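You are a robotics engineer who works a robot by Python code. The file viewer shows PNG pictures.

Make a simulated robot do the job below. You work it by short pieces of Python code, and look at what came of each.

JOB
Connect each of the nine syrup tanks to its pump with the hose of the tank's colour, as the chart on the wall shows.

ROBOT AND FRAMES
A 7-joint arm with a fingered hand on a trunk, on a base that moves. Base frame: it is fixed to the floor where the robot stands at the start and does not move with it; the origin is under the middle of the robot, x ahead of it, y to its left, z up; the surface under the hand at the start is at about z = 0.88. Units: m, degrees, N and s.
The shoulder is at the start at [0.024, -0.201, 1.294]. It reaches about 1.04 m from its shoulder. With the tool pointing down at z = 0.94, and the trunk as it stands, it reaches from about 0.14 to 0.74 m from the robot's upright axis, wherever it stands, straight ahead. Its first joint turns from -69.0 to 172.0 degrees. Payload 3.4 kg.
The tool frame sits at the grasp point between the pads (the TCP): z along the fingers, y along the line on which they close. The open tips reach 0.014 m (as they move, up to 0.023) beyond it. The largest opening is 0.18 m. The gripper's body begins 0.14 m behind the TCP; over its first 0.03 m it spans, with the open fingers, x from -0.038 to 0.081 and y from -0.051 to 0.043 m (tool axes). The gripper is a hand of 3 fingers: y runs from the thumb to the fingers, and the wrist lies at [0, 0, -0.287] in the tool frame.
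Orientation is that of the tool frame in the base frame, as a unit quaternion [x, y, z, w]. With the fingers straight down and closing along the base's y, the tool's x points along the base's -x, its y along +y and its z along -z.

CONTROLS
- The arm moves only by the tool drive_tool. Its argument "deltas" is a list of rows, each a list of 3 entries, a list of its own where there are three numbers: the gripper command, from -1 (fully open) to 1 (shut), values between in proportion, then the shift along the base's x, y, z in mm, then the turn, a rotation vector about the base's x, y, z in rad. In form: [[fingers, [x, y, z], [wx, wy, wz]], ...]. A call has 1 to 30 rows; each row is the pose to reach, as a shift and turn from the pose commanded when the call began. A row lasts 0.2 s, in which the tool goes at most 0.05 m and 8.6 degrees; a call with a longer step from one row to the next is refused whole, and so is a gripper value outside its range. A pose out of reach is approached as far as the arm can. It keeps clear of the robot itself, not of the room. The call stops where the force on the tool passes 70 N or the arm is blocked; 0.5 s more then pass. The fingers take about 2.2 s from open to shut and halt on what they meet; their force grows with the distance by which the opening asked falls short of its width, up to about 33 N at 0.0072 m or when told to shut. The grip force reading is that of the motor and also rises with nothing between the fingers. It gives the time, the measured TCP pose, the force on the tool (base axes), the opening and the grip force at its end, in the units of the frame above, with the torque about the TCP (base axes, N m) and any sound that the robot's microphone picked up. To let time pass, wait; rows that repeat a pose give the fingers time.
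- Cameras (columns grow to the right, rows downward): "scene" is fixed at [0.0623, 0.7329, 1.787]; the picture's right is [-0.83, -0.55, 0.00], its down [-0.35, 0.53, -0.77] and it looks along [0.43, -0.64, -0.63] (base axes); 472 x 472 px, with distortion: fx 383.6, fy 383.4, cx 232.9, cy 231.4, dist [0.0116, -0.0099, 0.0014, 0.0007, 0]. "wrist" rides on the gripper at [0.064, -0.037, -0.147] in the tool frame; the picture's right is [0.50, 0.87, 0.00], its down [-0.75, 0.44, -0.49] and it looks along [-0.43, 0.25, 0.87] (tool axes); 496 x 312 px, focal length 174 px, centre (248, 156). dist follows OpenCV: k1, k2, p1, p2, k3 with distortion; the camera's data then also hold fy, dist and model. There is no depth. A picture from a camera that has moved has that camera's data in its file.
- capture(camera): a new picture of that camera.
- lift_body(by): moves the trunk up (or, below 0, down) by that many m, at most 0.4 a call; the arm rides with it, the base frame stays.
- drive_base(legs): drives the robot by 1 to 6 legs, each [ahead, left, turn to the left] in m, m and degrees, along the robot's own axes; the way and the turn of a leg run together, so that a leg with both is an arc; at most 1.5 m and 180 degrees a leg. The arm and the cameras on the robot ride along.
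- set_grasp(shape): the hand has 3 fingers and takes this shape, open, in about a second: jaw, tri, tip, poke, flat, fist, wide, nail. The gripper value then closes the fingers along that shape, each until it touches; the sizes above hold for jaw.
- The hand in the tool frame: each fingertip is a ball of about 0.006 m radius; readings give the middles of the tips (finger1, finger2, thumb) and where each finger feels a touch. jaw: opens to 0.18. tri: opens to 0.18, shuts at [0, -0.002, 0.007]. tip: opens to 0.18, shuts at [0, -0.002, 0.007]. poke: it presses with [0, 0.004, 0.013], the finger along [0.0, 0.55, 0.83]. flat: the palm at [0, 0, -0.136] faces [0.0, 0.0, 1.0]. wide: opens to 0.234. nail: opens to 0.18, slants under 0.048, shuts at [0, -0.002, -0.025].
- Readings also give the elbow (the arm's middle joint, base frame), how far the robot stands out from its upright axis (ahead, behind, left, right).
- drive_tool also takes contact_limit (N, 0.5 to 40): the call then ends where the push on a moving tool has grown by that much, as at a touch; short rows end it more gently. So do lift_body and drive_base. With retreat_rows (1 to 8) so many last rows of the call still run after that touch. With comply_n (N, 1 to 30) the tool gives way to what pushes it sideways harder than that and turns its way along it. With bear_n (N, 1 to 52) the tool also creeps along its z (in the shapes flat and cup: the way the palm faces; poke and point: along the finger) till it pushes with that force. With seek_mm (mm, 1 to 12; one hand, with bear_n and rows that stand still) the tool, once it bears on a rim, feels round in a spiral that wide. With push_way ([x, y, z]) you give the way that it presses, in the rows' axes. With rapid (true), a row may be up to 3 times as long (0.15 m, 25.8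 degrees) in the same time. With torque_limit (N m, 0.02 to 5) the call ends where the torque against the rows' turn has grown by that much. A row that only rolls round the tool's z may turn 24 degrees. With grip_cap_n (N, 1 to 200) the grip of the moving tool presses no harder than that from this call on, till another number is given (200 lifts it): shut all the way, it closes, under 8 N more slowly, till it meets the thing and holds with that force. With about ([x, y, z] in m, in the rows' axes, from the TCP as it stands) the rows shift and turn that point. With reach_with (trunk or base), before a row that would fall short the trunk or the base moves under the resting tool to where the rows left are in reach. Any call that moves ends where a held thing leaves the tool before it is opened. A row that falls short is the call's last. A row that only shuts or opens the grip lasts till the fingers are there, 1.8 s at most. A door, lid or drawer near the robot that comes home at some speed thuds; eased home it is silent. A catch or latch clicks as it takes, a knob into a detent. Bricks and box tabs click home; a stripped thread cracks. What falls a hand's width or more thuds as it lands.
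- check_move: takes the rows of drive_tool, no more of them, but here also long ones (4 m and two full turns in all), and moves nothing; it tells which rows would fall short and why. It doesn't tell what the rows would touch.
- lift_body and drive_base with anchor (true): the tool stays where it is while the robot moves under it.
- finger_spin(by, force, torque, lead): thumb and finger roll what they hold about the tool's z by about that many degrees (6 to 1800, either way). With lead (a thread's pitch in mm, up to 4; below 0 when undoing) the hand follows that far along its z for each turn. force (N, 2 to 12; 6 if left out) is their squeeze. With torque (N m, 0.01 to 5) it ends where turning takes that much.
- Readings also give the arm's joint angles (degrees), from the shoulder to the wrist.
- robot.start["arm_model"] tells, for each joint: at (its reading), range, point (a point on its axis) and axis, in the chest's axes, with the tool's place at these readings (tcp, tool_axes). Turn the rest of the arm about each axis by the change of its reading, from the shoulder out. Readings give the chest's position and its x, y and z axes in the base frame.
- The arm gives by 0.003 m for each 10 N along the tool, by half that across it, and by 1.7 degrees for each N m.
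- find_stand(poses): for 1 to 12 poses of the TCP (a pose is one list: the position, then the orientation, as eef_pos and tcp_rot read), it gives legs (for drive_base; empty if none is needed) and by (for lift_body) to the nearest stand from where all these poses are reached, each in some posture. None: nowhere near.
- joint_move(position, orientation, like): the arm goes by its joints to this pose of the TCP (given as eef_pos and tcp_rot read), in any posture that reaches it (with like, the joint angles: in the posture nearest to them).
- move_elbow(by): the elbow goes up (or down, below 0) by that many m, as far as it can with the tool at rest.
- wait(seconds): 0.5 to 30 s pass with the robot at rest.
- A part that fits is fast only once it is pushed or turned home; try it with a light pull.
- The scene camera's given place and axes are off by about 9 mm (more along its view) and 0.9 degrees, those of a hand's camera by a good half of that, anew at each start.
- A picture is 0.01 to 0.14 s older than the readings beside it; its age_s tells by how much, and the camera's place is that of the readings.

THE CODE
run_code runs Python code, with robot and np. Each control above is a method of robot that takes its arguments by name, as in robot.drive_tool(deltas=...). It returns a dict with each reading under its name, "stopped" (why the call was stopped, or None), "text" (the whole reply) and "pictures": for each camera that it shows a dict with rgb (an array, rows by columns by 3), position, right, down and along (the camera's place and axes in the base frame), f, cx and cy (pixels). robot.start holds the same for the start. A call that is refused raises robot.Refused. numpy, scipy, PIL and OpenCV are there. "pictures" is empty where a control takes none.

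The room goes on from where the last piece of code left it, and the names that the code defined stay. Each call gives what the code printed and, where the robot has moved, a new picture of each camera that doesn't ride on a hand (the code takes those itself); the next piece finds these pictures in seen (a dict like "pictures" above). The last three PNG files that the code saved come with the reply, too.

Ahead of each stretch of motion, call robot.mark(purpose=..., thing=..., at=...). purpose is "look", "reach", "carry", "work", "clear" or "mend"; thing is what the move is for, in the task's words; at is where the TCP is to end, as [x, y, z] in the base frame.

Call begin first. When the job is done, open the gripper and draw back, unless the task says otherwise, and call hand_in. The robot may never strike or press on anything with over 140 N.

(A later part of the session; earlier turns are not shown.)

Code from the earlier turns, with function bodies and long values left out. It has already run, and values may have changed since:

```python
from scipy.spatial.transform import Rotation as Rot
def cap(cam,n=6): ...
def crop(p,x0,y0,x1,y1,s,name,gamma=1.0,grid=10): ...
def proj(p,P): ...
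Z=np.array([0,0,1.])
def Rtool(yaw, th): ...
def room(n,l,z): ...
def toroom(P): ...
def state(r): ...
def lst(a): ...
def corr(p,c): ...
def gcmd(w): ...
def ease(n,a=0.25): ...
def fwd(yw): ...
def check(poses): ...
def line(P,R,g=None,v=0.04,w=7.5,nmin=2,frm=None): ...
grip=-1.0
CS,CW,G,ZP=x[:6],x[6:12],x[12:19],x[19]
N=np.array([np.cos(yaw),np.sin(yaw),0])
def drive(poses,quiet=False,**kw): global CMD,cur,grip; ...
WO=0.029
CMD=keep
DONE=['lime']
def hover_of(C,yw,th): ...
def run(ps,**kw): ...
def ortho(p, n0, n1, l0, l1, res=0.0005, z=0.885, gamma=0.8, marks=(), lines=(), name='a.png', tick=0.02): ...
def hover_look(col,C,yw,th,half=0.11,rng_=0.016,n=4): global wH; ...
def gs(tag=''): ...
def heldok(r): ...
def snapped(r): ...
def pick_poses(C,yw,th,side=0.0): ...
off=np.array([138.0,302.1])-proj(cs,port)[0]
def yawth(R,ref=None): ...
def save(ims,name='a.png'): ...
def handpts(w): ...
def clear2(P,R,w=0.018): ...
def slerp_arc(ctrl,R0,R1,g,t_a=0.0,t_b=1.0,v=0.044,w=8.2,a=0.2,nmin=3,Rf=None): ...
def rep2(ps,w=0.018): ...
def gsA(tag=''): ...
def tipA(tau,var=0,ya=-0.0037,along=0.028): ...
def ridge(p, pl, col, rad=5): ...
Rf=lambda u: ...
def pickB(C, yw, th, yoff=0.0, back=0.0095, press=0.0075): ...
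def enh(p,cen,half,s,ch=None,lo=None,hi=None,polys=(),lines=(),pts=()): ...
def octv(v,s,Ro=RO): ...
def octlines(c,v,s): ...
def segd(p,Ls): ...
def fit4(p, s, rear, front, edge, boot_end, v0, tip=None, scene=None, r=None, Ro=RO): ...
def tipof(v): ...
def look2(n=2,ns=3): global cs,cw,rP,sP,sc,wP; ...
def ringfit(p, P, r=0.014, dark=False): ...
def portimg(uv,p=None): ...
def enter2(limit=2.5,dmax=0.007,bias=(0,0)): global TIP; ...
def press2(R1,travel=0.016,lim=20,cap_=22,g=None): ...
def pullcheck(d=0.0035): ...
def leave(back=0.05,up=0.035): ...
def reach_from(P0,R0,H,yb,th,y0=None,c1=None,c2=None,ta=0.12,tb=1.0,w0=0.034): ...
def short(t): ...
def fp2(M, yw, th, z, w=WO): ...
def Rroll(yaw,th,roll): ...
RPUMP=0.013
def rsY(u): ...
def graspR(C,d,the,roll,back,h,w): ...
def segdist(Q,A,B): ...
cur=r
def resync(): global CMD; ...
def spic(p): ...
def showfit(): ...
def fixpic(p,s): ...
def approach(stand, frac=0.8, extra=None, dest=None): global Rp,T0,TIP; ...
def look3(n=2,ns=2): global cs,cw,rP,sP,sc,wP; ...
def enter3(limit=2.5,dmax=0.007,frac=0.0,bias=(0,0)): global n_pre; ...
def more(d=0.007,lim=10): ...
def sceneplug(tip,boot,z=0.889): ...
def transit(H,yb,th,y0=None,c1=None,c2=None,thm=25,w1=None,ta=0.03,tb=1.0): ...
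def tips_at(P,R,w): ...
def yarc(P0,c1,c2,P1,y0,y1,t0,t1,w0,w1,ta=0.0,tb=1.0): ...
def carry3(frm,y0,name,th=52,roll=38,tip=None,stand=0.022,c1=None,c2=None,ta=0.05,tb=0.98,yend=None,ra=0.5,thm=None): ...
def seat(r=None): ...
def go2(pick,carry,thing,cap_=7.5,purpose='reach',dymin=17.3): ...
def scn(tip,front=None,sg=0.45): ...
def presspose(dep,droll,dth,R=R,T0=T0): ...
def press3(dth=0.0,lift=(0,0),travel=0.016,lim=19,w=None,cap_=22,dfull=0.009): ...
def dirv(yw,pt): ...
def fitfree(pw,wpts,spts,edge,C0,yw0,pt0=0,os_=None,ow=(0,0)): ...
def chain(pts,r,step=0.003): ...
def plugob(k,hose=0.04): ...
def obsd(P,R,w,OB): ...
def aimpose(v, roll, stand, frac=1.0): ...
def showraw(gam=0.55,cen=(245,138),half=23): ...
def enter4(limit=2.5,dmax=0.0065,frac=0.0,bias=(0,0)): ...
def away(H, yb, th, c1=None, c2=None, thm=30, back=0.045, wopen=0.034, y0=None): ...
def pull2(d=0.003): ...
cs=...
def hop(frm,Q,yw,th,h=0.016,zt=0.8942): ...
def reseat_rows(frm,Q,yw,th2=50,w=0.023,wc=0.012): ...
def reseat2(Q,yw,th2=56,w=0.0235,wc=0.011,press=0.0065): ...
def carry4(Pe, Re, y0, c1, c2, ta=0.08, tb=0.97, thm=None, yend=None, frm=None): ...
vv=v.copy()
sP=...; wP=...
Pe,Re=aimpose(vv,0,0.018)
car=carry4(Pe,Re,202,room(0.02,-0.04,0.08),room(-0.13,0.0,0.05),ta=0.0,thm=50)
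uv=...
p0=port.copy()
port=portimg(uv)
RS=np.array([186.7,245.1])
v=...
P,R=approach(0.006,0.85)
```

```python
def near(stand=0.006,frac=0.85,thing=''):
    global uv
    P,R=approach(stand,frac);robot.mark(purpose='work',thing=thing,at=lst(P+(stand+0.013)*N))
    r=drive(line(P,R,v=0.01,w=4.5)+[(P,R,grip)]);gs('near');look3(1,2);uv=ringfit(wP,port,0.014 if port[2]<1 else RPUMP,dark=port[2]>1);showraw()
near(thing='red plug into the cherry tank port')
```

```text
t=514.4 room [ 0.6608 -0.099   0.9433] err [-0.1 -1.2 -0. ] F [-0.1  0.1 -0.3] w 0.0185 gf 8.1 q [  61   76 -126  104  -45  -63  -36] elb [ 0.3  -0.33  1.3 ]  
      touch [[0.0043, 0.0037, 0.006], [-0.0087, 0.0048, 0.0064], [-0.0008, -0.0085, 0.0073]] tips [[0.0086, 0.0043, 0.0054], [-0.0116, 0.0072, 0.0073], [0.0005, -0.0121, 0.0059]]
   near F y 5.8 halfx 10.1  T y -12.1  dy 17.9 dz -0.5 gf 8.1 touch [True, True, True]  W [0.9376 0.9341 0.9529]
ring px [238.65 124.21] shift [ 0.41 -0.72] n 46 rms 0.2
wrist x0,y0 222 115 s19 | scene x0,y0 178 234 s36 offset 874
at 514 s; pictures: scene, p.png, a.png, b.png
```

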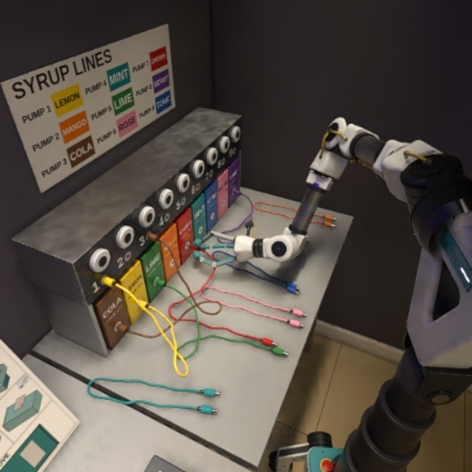

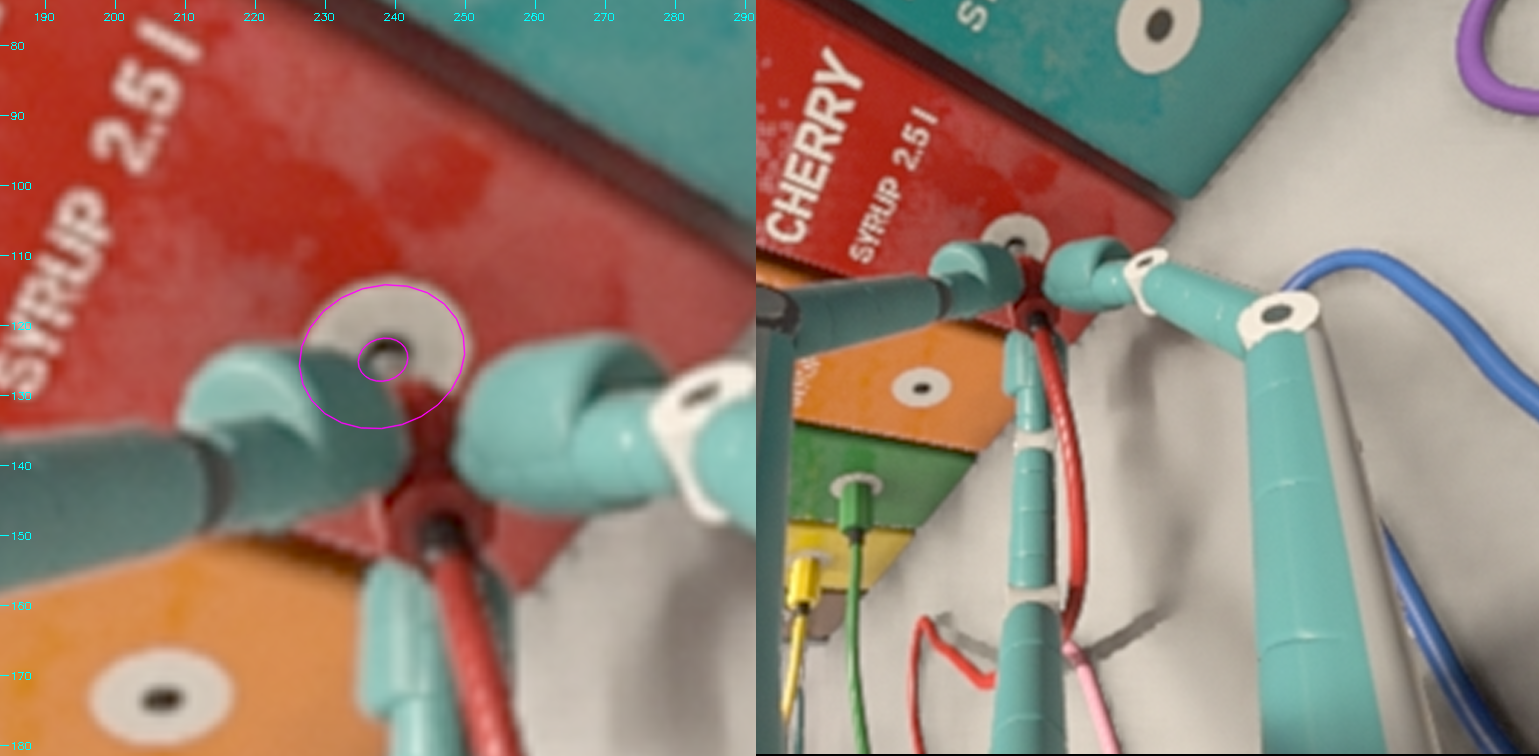

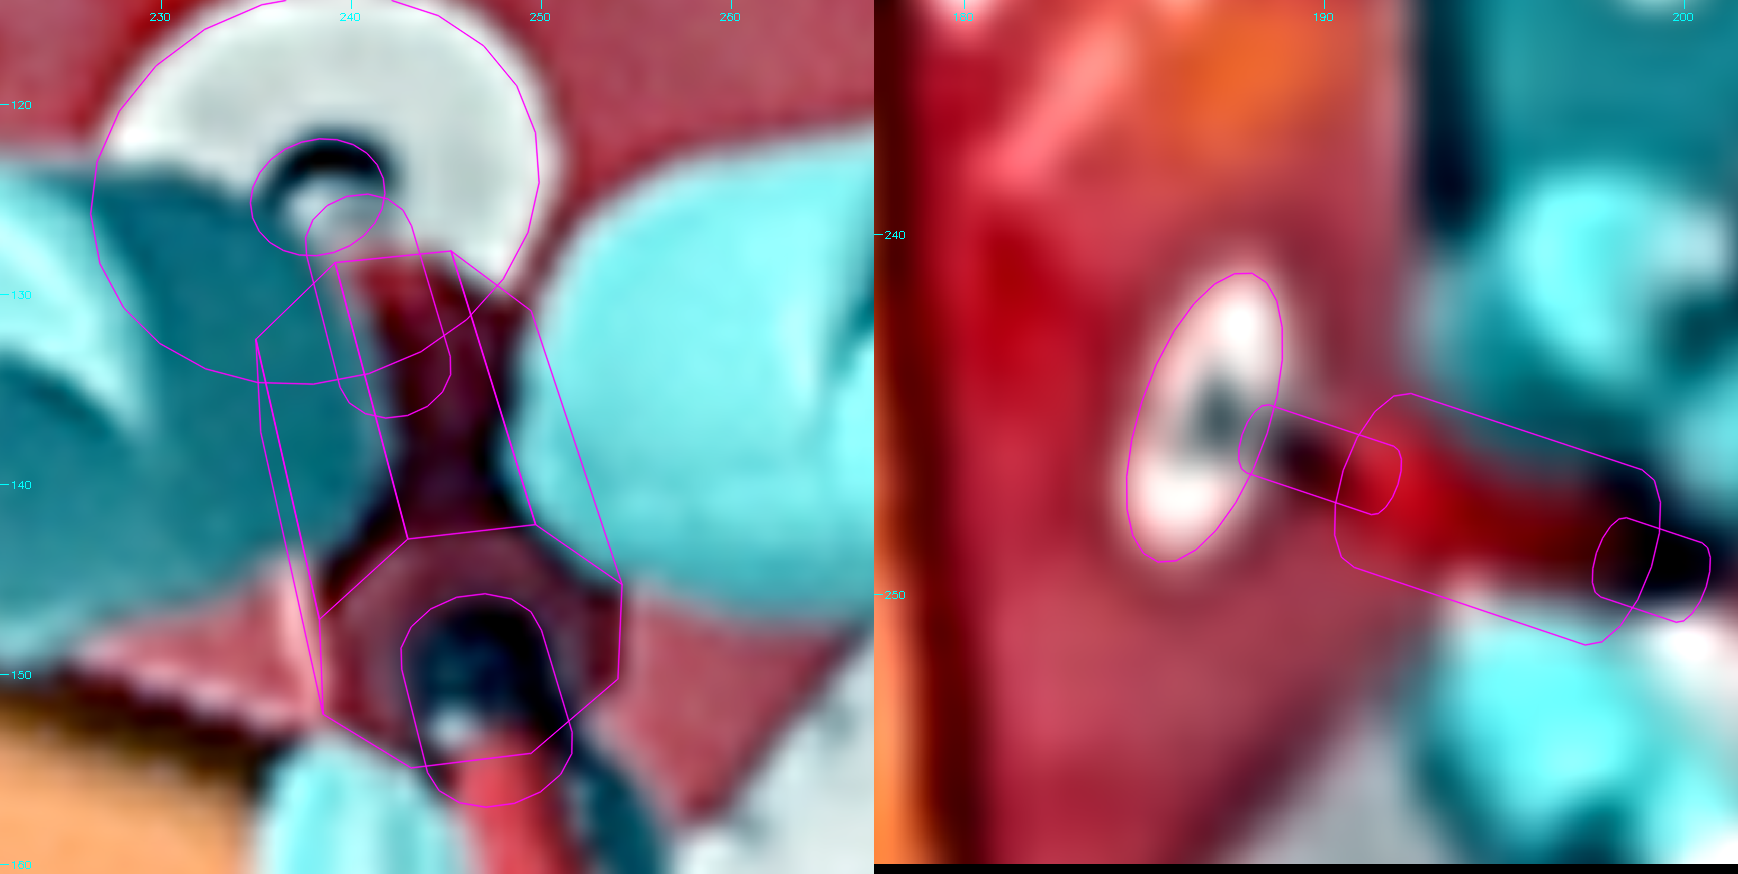

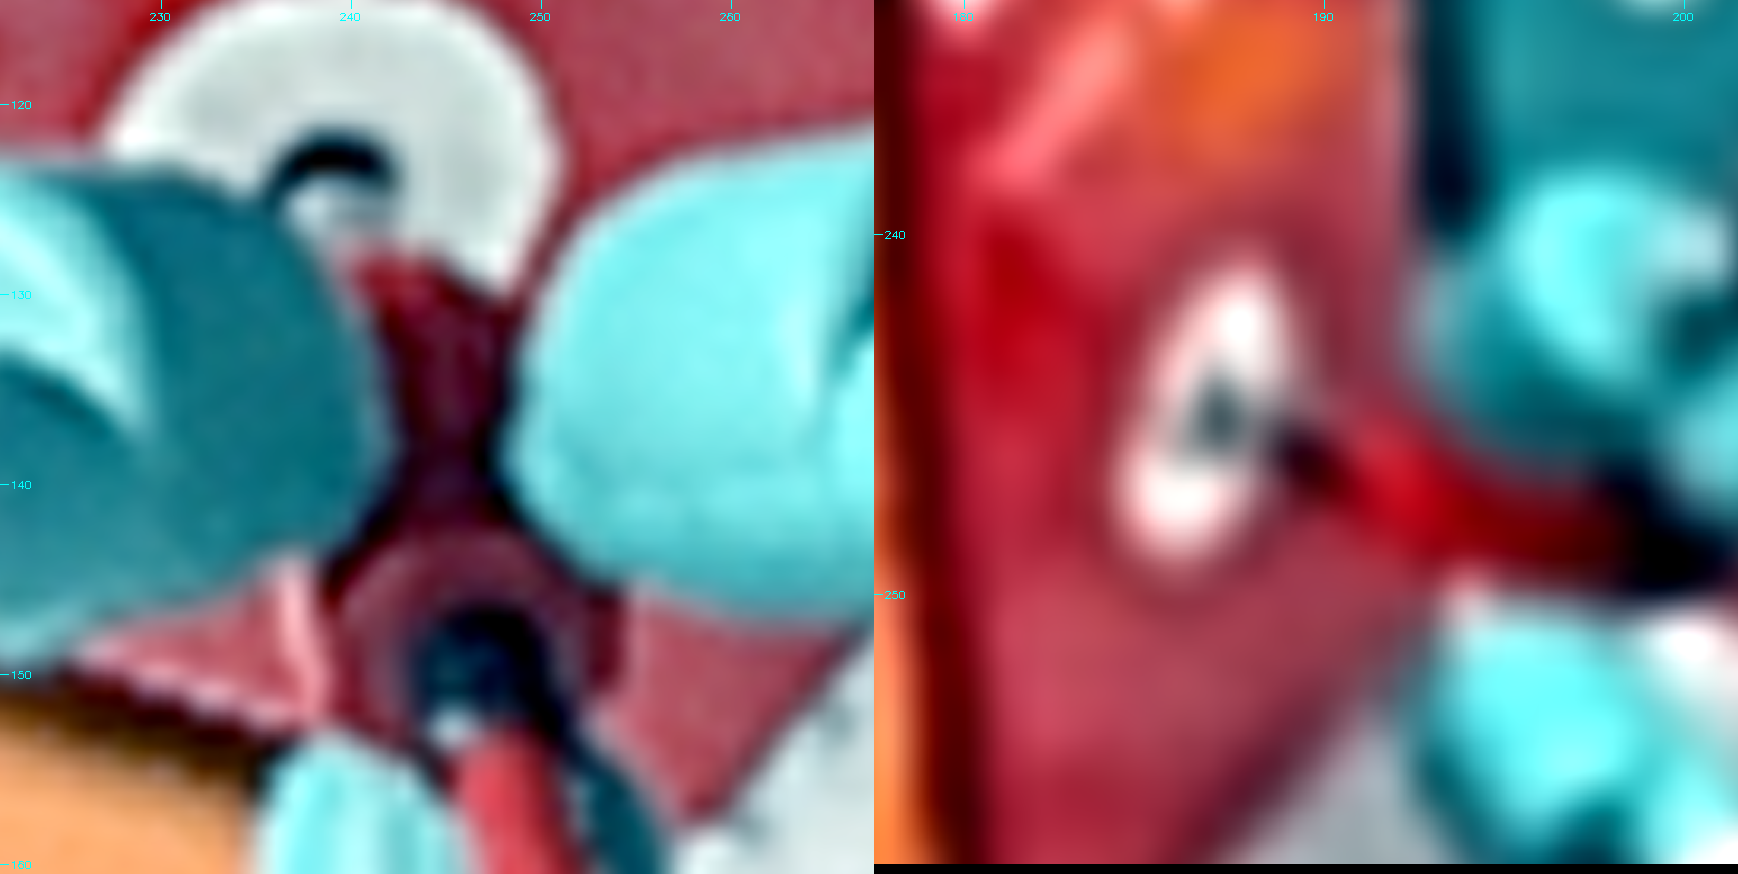

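```python
p0=port.copy();port=portimg(uv);print(toroom(port-p0)*1e3);o_=RS-proj(cs,port)[0]
v=fit4(wP,sP,{0:(239.1,152.7),1:(238.3,146.6),3:(248.9,142.4),4:(254.4,145.8),5:(254.0,150.6)},{3:(244.7,127.9),4:(248.6,130.3)},[],(247.8,153.4),v,tip=(239.3,126.6),scene=scn((188.3,245.6),(191.4,246.6),0.5))
dep=enter4(frac=0.5)
if dep>2.7 and heldok(cur):
    r=press3(dth=0,lift=(0,0),travel=0.021,lim=21,w=0.011)
    if not snapped(r) and heldok(r): r=more();print(r.get('heard'))
look3(1,2)
```

```text
[ 0.     -1.052   0.0642]
v [ -0.0026  -0.0026   0.0136  71.1698   5.8864 -75.4853] sd [0.4 0.3 1.  0.7 0.7 1.6] 
res [-1.3 -0.8 -0.   1.6  1.6 -0.3 -0.4 -1.  -0.1 -0.8 -0.3 -1.   0.4  0.7  0.3  1.4  0.2  0.4 -0.3 -0.2  0.4  0.3  0.9 -0.7  0.2  1.1]
along [ -8.9 -10.2  -4. ] above [-3.9 -7.3 11.4] side [11.  -9.2  2.3] tip px [239.4 126.8] dir [ 1.    -0.022  0.011] tip rel [-5.6 -0.   0.2]
t=516.3 room [ 0.6693 -0.0997  0.9441] err [-1.  -1.2  0.3] F [ 0.3 -0.1 -0.6] w 0.0191 gf 7.1 q [  62   76 -125  102  -46  -61  -35] elb [ 0.3  -0.33  1.31] STOP stopped in row 5: the force on the tool changed by as much as was asked; th 
      touch [[0.0058, 0.0037, 0.0057], [-0.0084, 0.0052, 0.0054], [-0.0009, -0.0085, 0.006]] tips [[0.0098, 0.0047, 0.0063], [-0.0116, 0.0072, 0.0073], [0.0, -0.0123, 0.0047]]
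in [ 3.2 -0.4  1.8]
   entered F y 6.0 halfx 10.7  T y -12.3  dy 18.2 dz -2.1 gf 7.1 touch [True, True, True]  W [0.9377 0.9349 0.9543]
clear [[0.0159, 0.1397], [0.0136, 0.1388], [0.0106, 0.1376], [0.0076, 0.1365], [0.0046, 0.1355]]
t=518.6 room [ 0.6833 -0.0993  0.9426] err [-8.  -0.8 -1.2] F [-14.6  -2.4   0. ] w 0.0198 gf 21.6 q [  60   75 -121  100  -45  -58  -36] elb [ 0.3  -0.33  1.3 ]  HEARD snap
      touch [[0.0047, 0.0049, 0.0059], [-0.0099, 0.0066, 0.0066], [-0.0016, -0.006, 0.0047]] tips [[0.0078, 0.0058, 0.0059], [-0.0116, 0.0082, 0.0064], [-0.0001, -0.0082, 0.0042]]
fingers went [14.   0.3 -1.5] snap
   pressed F y 7.0 halfx 9.7  T y -8.2  dy 15.2 dz -2.0 gf 21.6 touch [True, True, True]  W [0.9353 0.9327 0.9491]
at 519 s; pictures: scene, p.png, a.png
```

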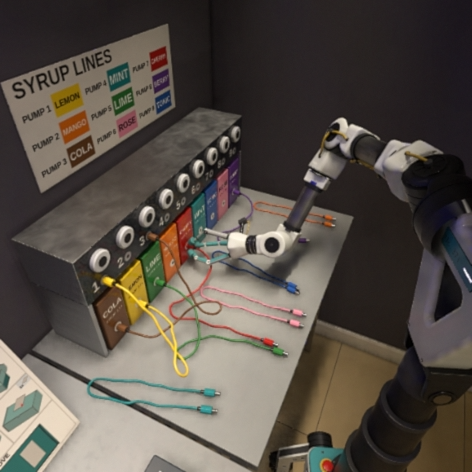

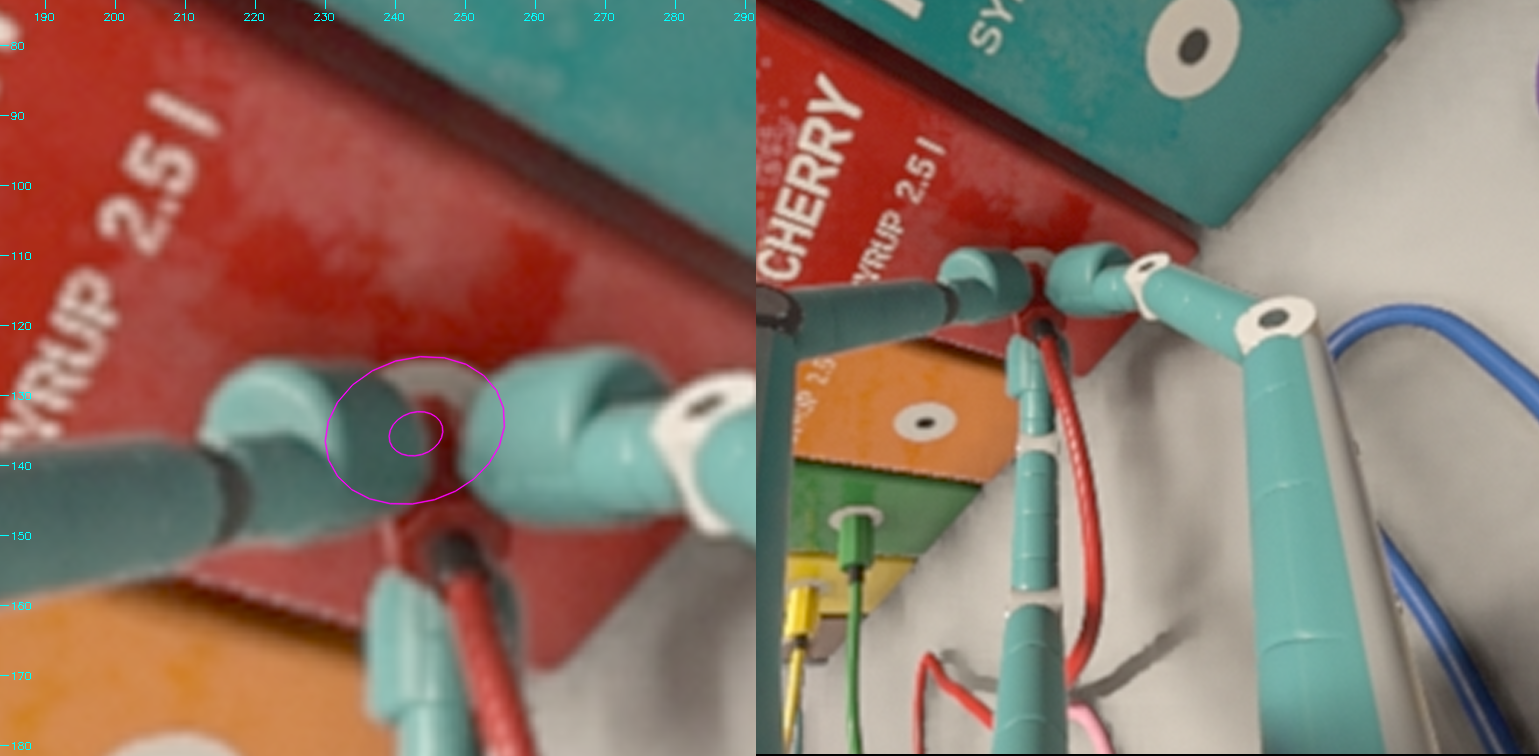

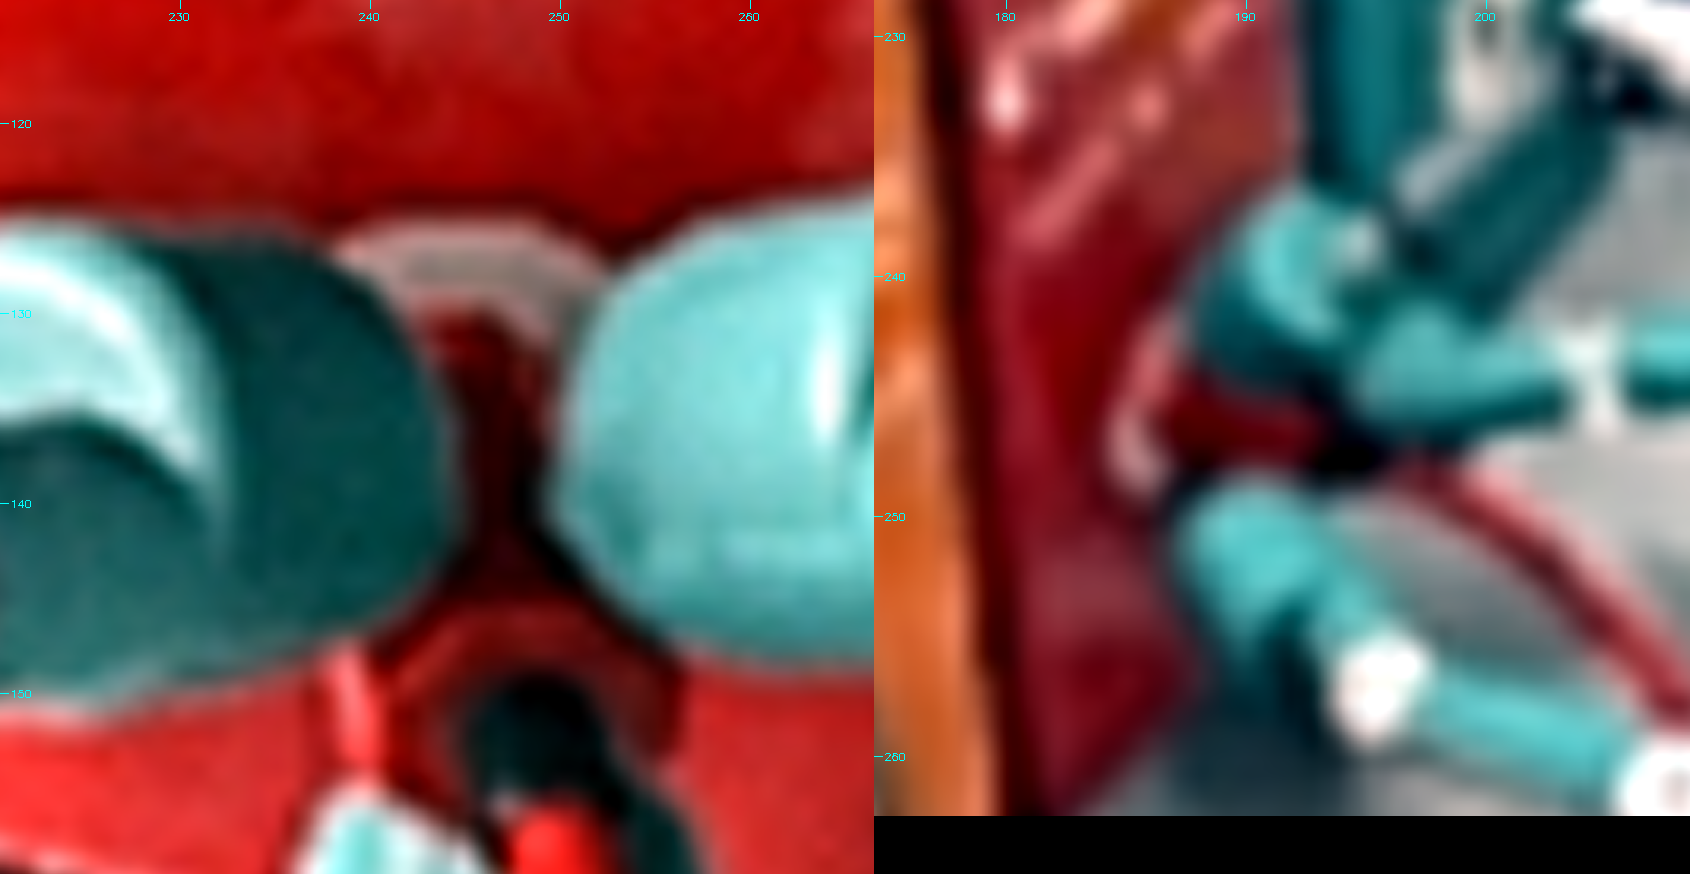

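```python
def pull3(d=0.0055,thing=''):
    s=state(cur);P=CMD['P']+((s['P']-CMD['P'])@N)*N;n0=s['P']@N
    robot.mark(purpose='work',thing='light pull on '+thing,at=lst(P-d*N))
    r=drive([(0.5*(P+CMD['P']),CMD['R'],grip),(P-0.001*N,CMD['R'],grip),(P-(d+0.001)*N,CMD['R'],grip),(P-(d+0.001)*N,CMD['R'],grip)],quiet=True)
    F=toroom(np.array(r['ft_force']));print('pull: F',F.round(1),'went back mm',round((n0-state(r)['P']@N)*1e3,1),r.get('heard'),r['stopped']);return F[0]
F=pull3(thing='red plug in the cherry tank');gs('pulled');DONE.append('cherry')
sc=cap('scene',5);cs=corr(sc,CS);wH=cap('wrist',2)
crop(sc,130,190,345,385,6,'s.png',0.8,grid=0)
save([ortho(sc,0.24,0.72,-0.58,0.36,res=0.0006,z=0.885,name=None,tick=0.04)],'a.png')
crop(wH,150,60,496,312,4,'w.png',0.8,grid=0);
```

```text
pull: F [ 5.1 -0.9 -2.2] went back mm 2.4 None None
   pulled F y 6.0 halfx 10.2  T y -9.5  dy 15.6 dz -1.7 gf 22.2 touch [True, True, True]  W [0.9379 0.9345 0.9515]
at 520 s; pictures: scene, s.png, a.png, w.png
```

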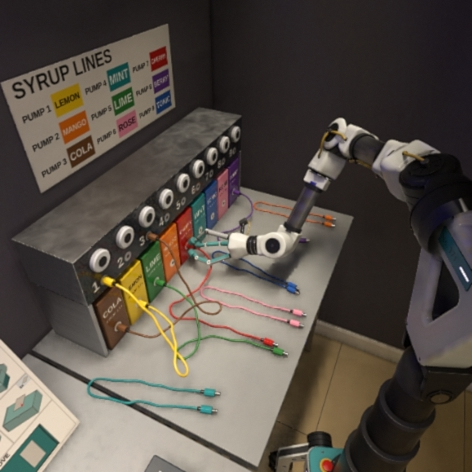

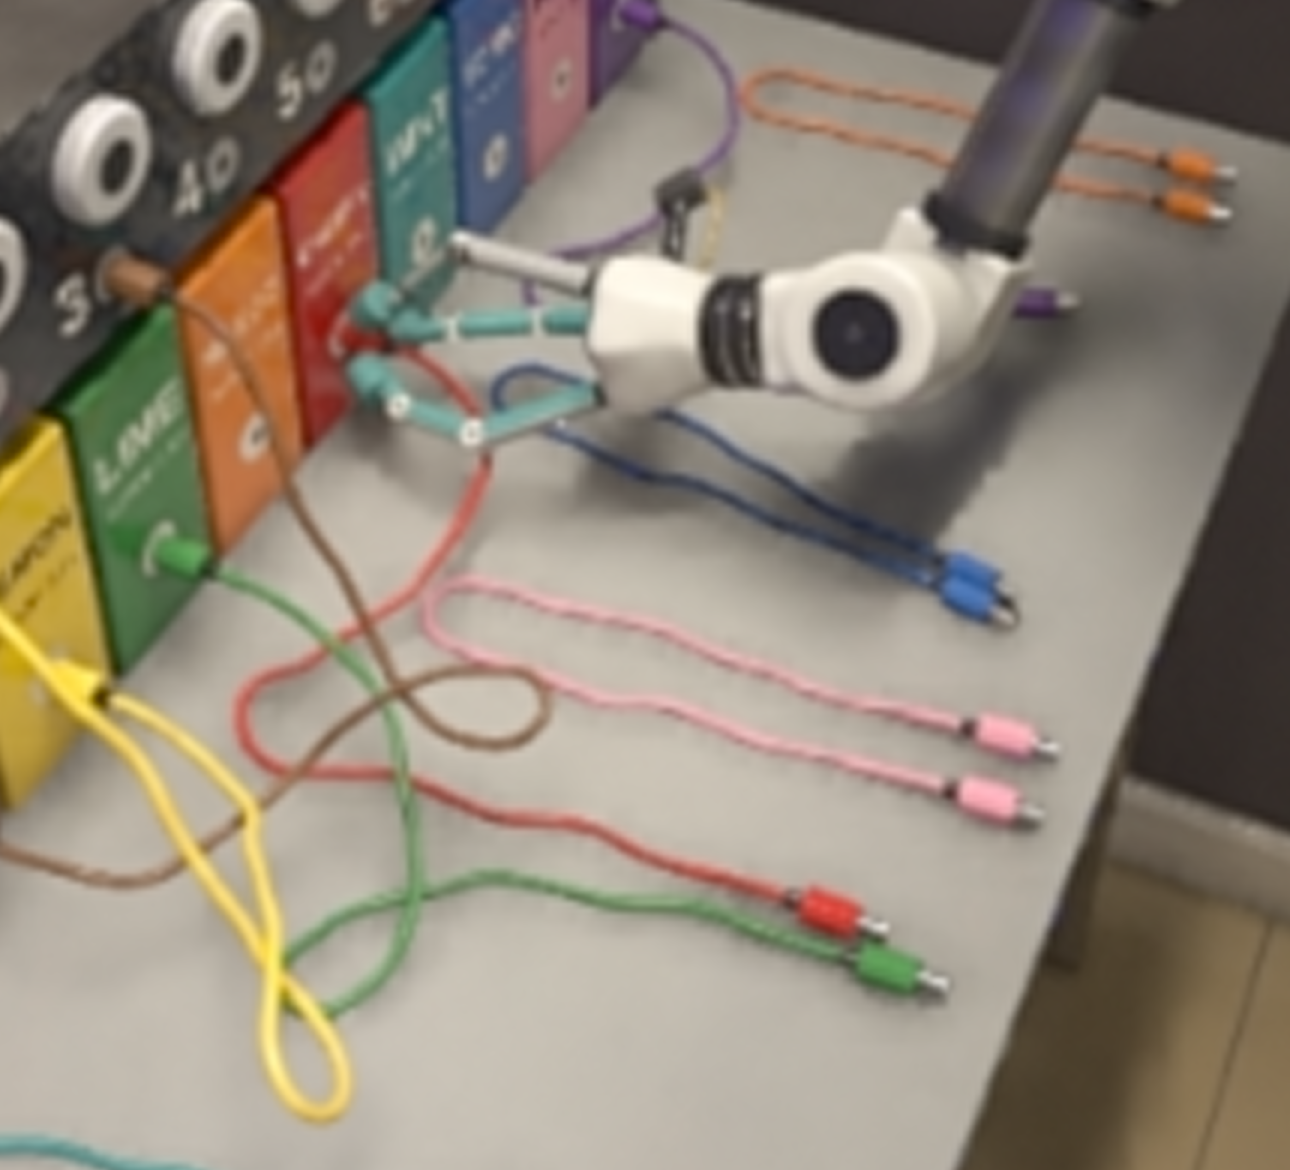

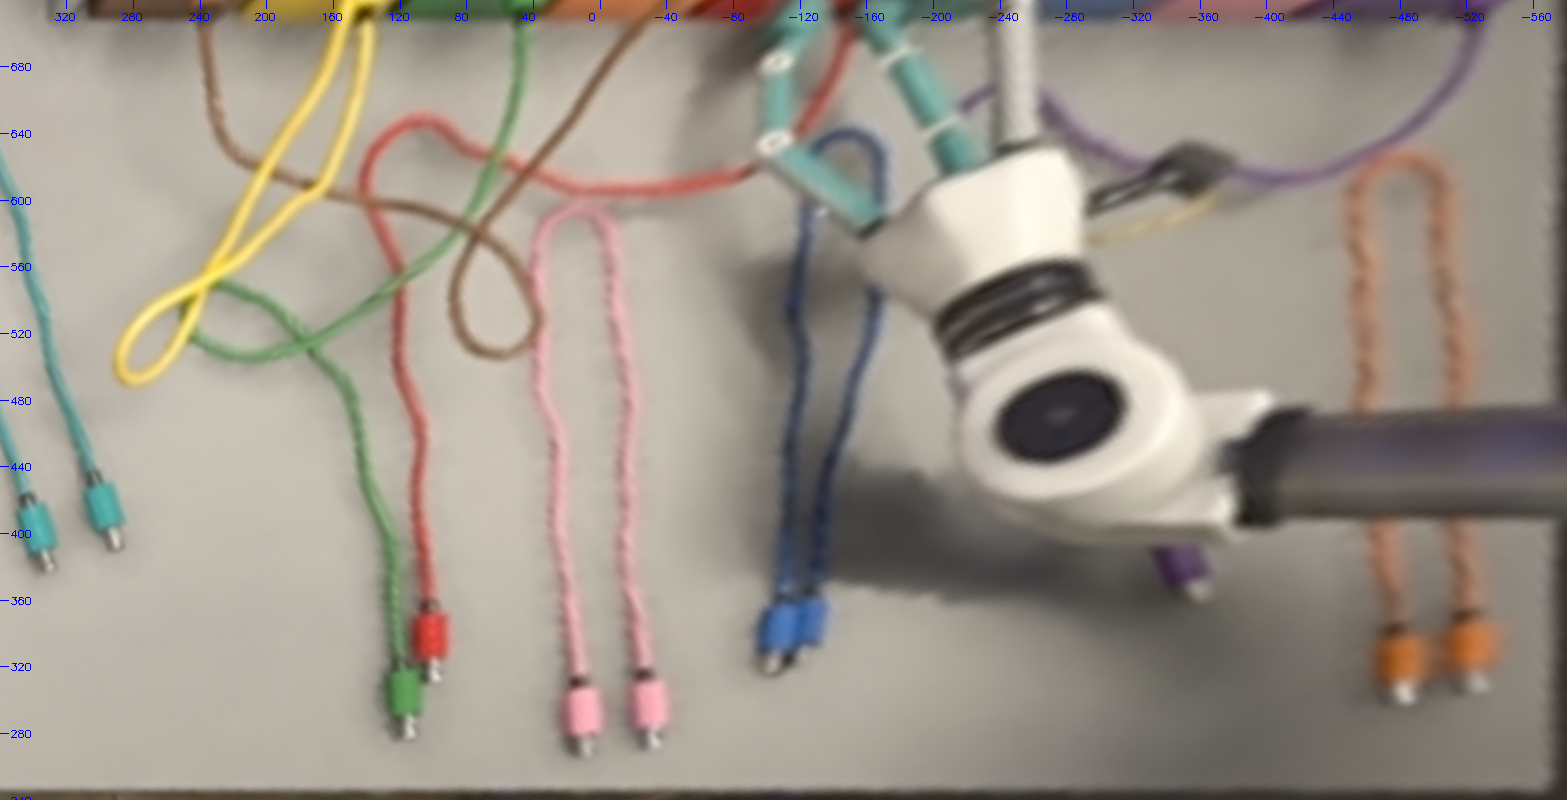

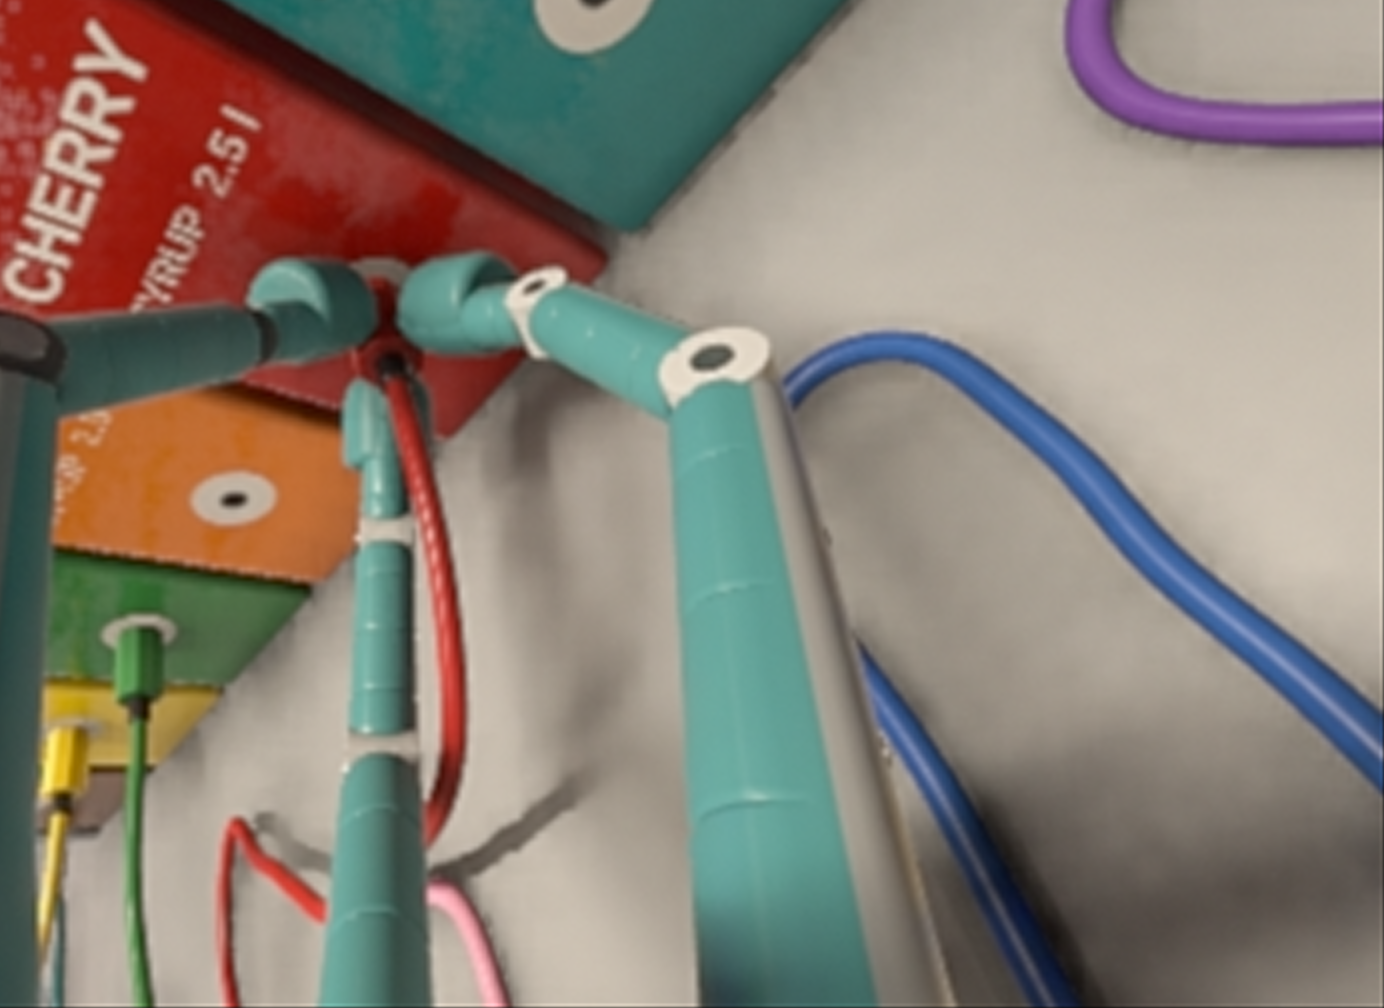

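```python
Cc,yc=room(0.348,-0.127,ZP),180
H,Rh=hover_of(Cc+room(0.022,-0.012,0),yc,36)
ps=away(H,yc,36,c1=room(-0.09,-0.01,0.12),c2=room(0.06,0,0.09),thm=35)
rep2(ps[3:],0.05);print(len(ps),[tuple(toroom(P).round(2).tolist()) for P,R,g in ps[::3]])
if 'every row' in check(ps[::2]+ps[-1:]):
    robot.mark(purpose='reach',thing='blue (tonic) hose plug',at=lst(pick_poses(Cc,yc,46)[0]))
    r=run(ps);print(cur['joint angles'],cur['elbow'])
    wH=cap('wrist',3);sc=cap('scene',3);cs=corr(sc,CS);cw=corr(wH,CW)
    save([ortho(wH,0.29,0.47,-0.21,-0.05,res=0.0002,z=0.887,name=None,tick=0.01),enh(wH,proj(cw,Cc+room(0.01,0.01,0))[0],40,11)],'a.png')
```

```text
rows 32 clear face/head/table/wall [0.014 0.07  0.037 0.431] | every row is in reach
35 [(0.68, -0.1, 0.94), (0.67, -0.1, 0.95), (0.65, -0.1, 0.97), (0.62, -0.11, 1.0), (0.58, -0.11, 1.01), (0.55, -0.12, 1.02), (0.52, -0.12, 1.02), (0.49, -0.13, 1.02), (0.46, -0.13, 1.0), (0.43, -0.14, 0.98), (0.41, -0.14, 0.96), (0.39, -0.14, 0.94)]
t=526.2 room [ 0.4127 -0.1405  0.9684] err [-0.   0.1 -0.3] F [-0.  -0.2  0. ] w 0.0659 gf 0.0 q [ 67  78 -87 115  99 -99  42] elb [ 0.31 -0.33  1.34]  
t=527.7 room [ 0.3888 -0.142   0.9384] err [ 0.1 -0.1 -0.7] F [0.2 0.7 0.5] w 0.0659 gf 0.0 q [ 63  82 -87 109 108 -89  53] elb [ 0.28 -0.35  1.34]  
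[62.8, 82.1, -87.1, 109.4, 108.3, -89.0, 53.4] [0.3337, -0.3044, 1.3414]
at 528 s; pictures: scene, a.png
```

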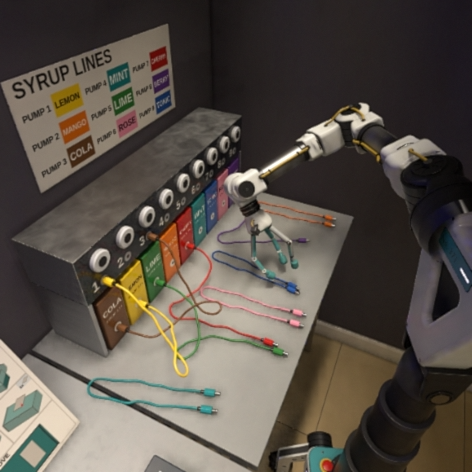

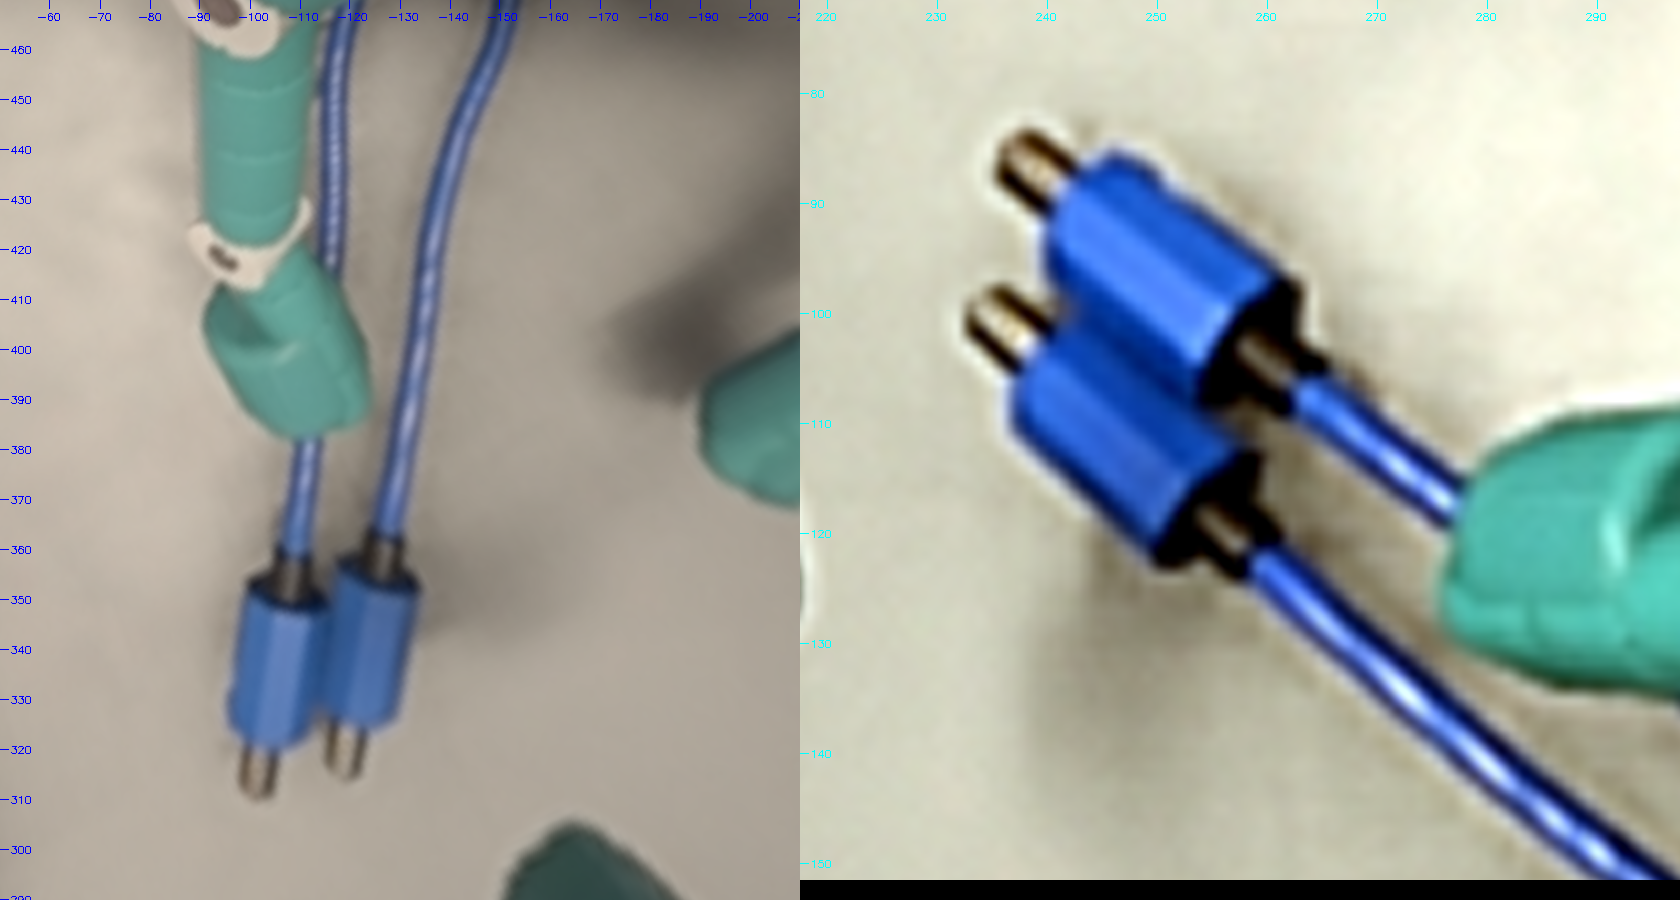

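```python
def lfp(Q,yw,th,z,w=WO,side=1):
    # pose that puts one fingertip (side=+1: finger1, on the plug's right when seen from behind it) at Q
    R=Rtool(yw,th);rt=0.0065+w/2;return np.r_[Q[:2],z]-R@np.array([side*0.866*rt,rt/2,0.007]),R,gcmd(w)
yw=179
P1,R1,g=lfp(room(0.378,-0.1207,0),yw,32,0.8895);print(toroom(tips_at(P1,R1,WO)).round(4))
H=CMD['P'];R0=CMD['R'];rv=Rot.from_matrix(R1@R0.T).as_rotvec()
ps=[(H+(P1-H)*np.array([min(1,t*1.4),min(1,t*1.4),t**1.1]),Rot.from_rotvec(rv*min(1,t*1.4)).as_matrix()@R0,g) for t in ease(5)]
for f in ease(5): ps.append(lfp(room(0.378-0.009*f,-0.1207-0.041*f,0),yw-4*f,32+12*f**1.5,0.8892))
t=check(ps);print(short(t))
if 'every row' in t:
    r=drive(ps);gs('swept')
    wH=cap('wrist',3);cw=corr(wH,CW)
    save([ortho(wH,0.29,0.47,-0.23,-0.07,res=0.0002,z=0.888,name=None,tick=0.01),enh(wH,(240,128),45,10)],'a.png')
```

```text
[[ 0.378  -0.1207  0.8895]
 [ 0.3718 -0.1565  0.8895]
 [ 0.3486 -0.1341  0.9062]]
every row is in reach
t=530.2 room [ 0.3621 -0.1774  0.9016] err [0.1 1.4 0.1] F [0.4 0.4 2.6] w 0.029 gf 0.1 q [ 61  81 -94  99 115 -88  45] elb [ 0.29 -0.35  1.33]  
   swept F y 10.4 halfx 18.8  T y -20.9  dy 31.3 dz -0.0 gf 0.1 touch []  W [0.8895 0.8886 0.911 ]
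at 530 s; pictures: scene, a.png
```

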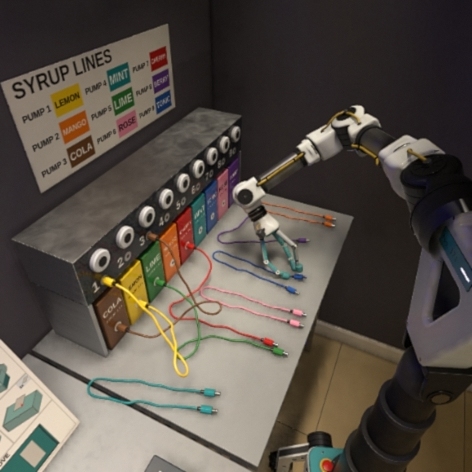

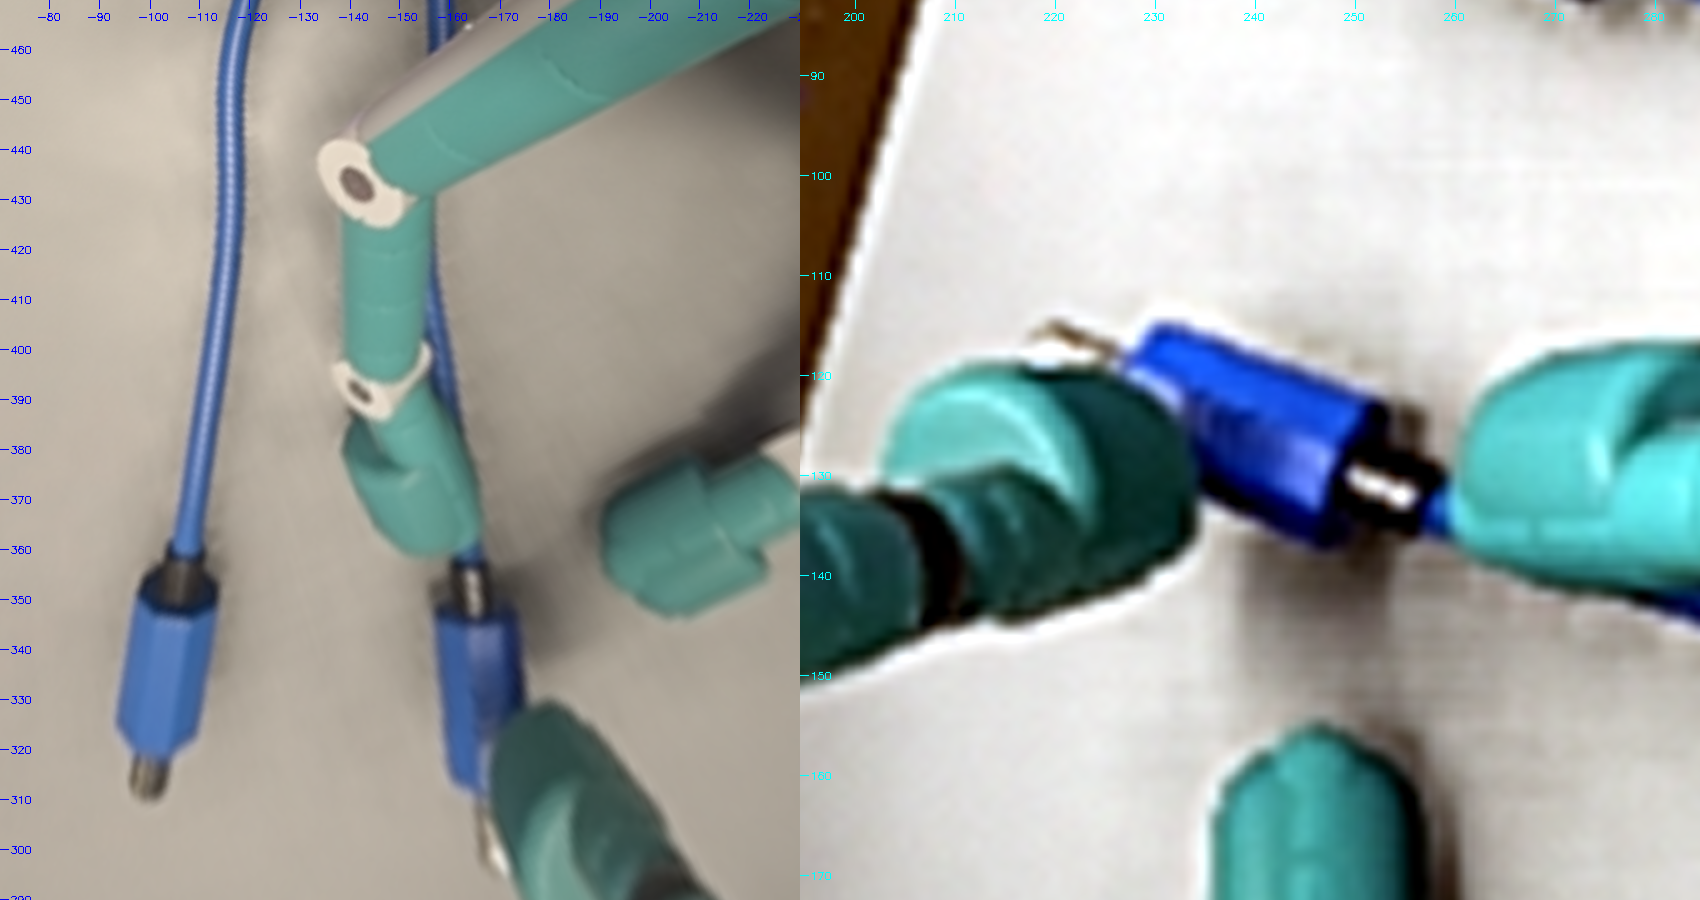

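```python
Cc,yc=room(0.338,-0.165,ZP),188
P,R=pick_poses(Cc,yc,46);H=P+0.016*Z-0.004*fwd(yc);P0=CMD['P'].copy()
ps=slerp_arc([P0,P0+0.012*Z,H+0.002*Z,H],CMD['R'],R,lambda t:gcmd(0.029+0.016*np.clip((t-0.25)/0.5,0,1)),0.1,1.0,v=0.014,w=6)
r=drive(ps+ps[-1:])
a=hover_look('b',Cc,yc,46,n=3,rng_=0.012)
```

```text
t=531.6 room [ 0.3509 -0.1662  0.9168] err [ 0.  -1.1  1.1] F [-0.7  0.   0.7] w 0.0443 gf 0.0 q [ 62  78 -93 103 110 -94  44] elb [ 0.3  -0.34  1.33]  
(array([ 0.3524, -0.1085,  0.8881]), np.float64(189.91772739076657), 45) [ 0.3318 -0.1608  0.8881]
at 532 s; pictures: scene, a.png
```

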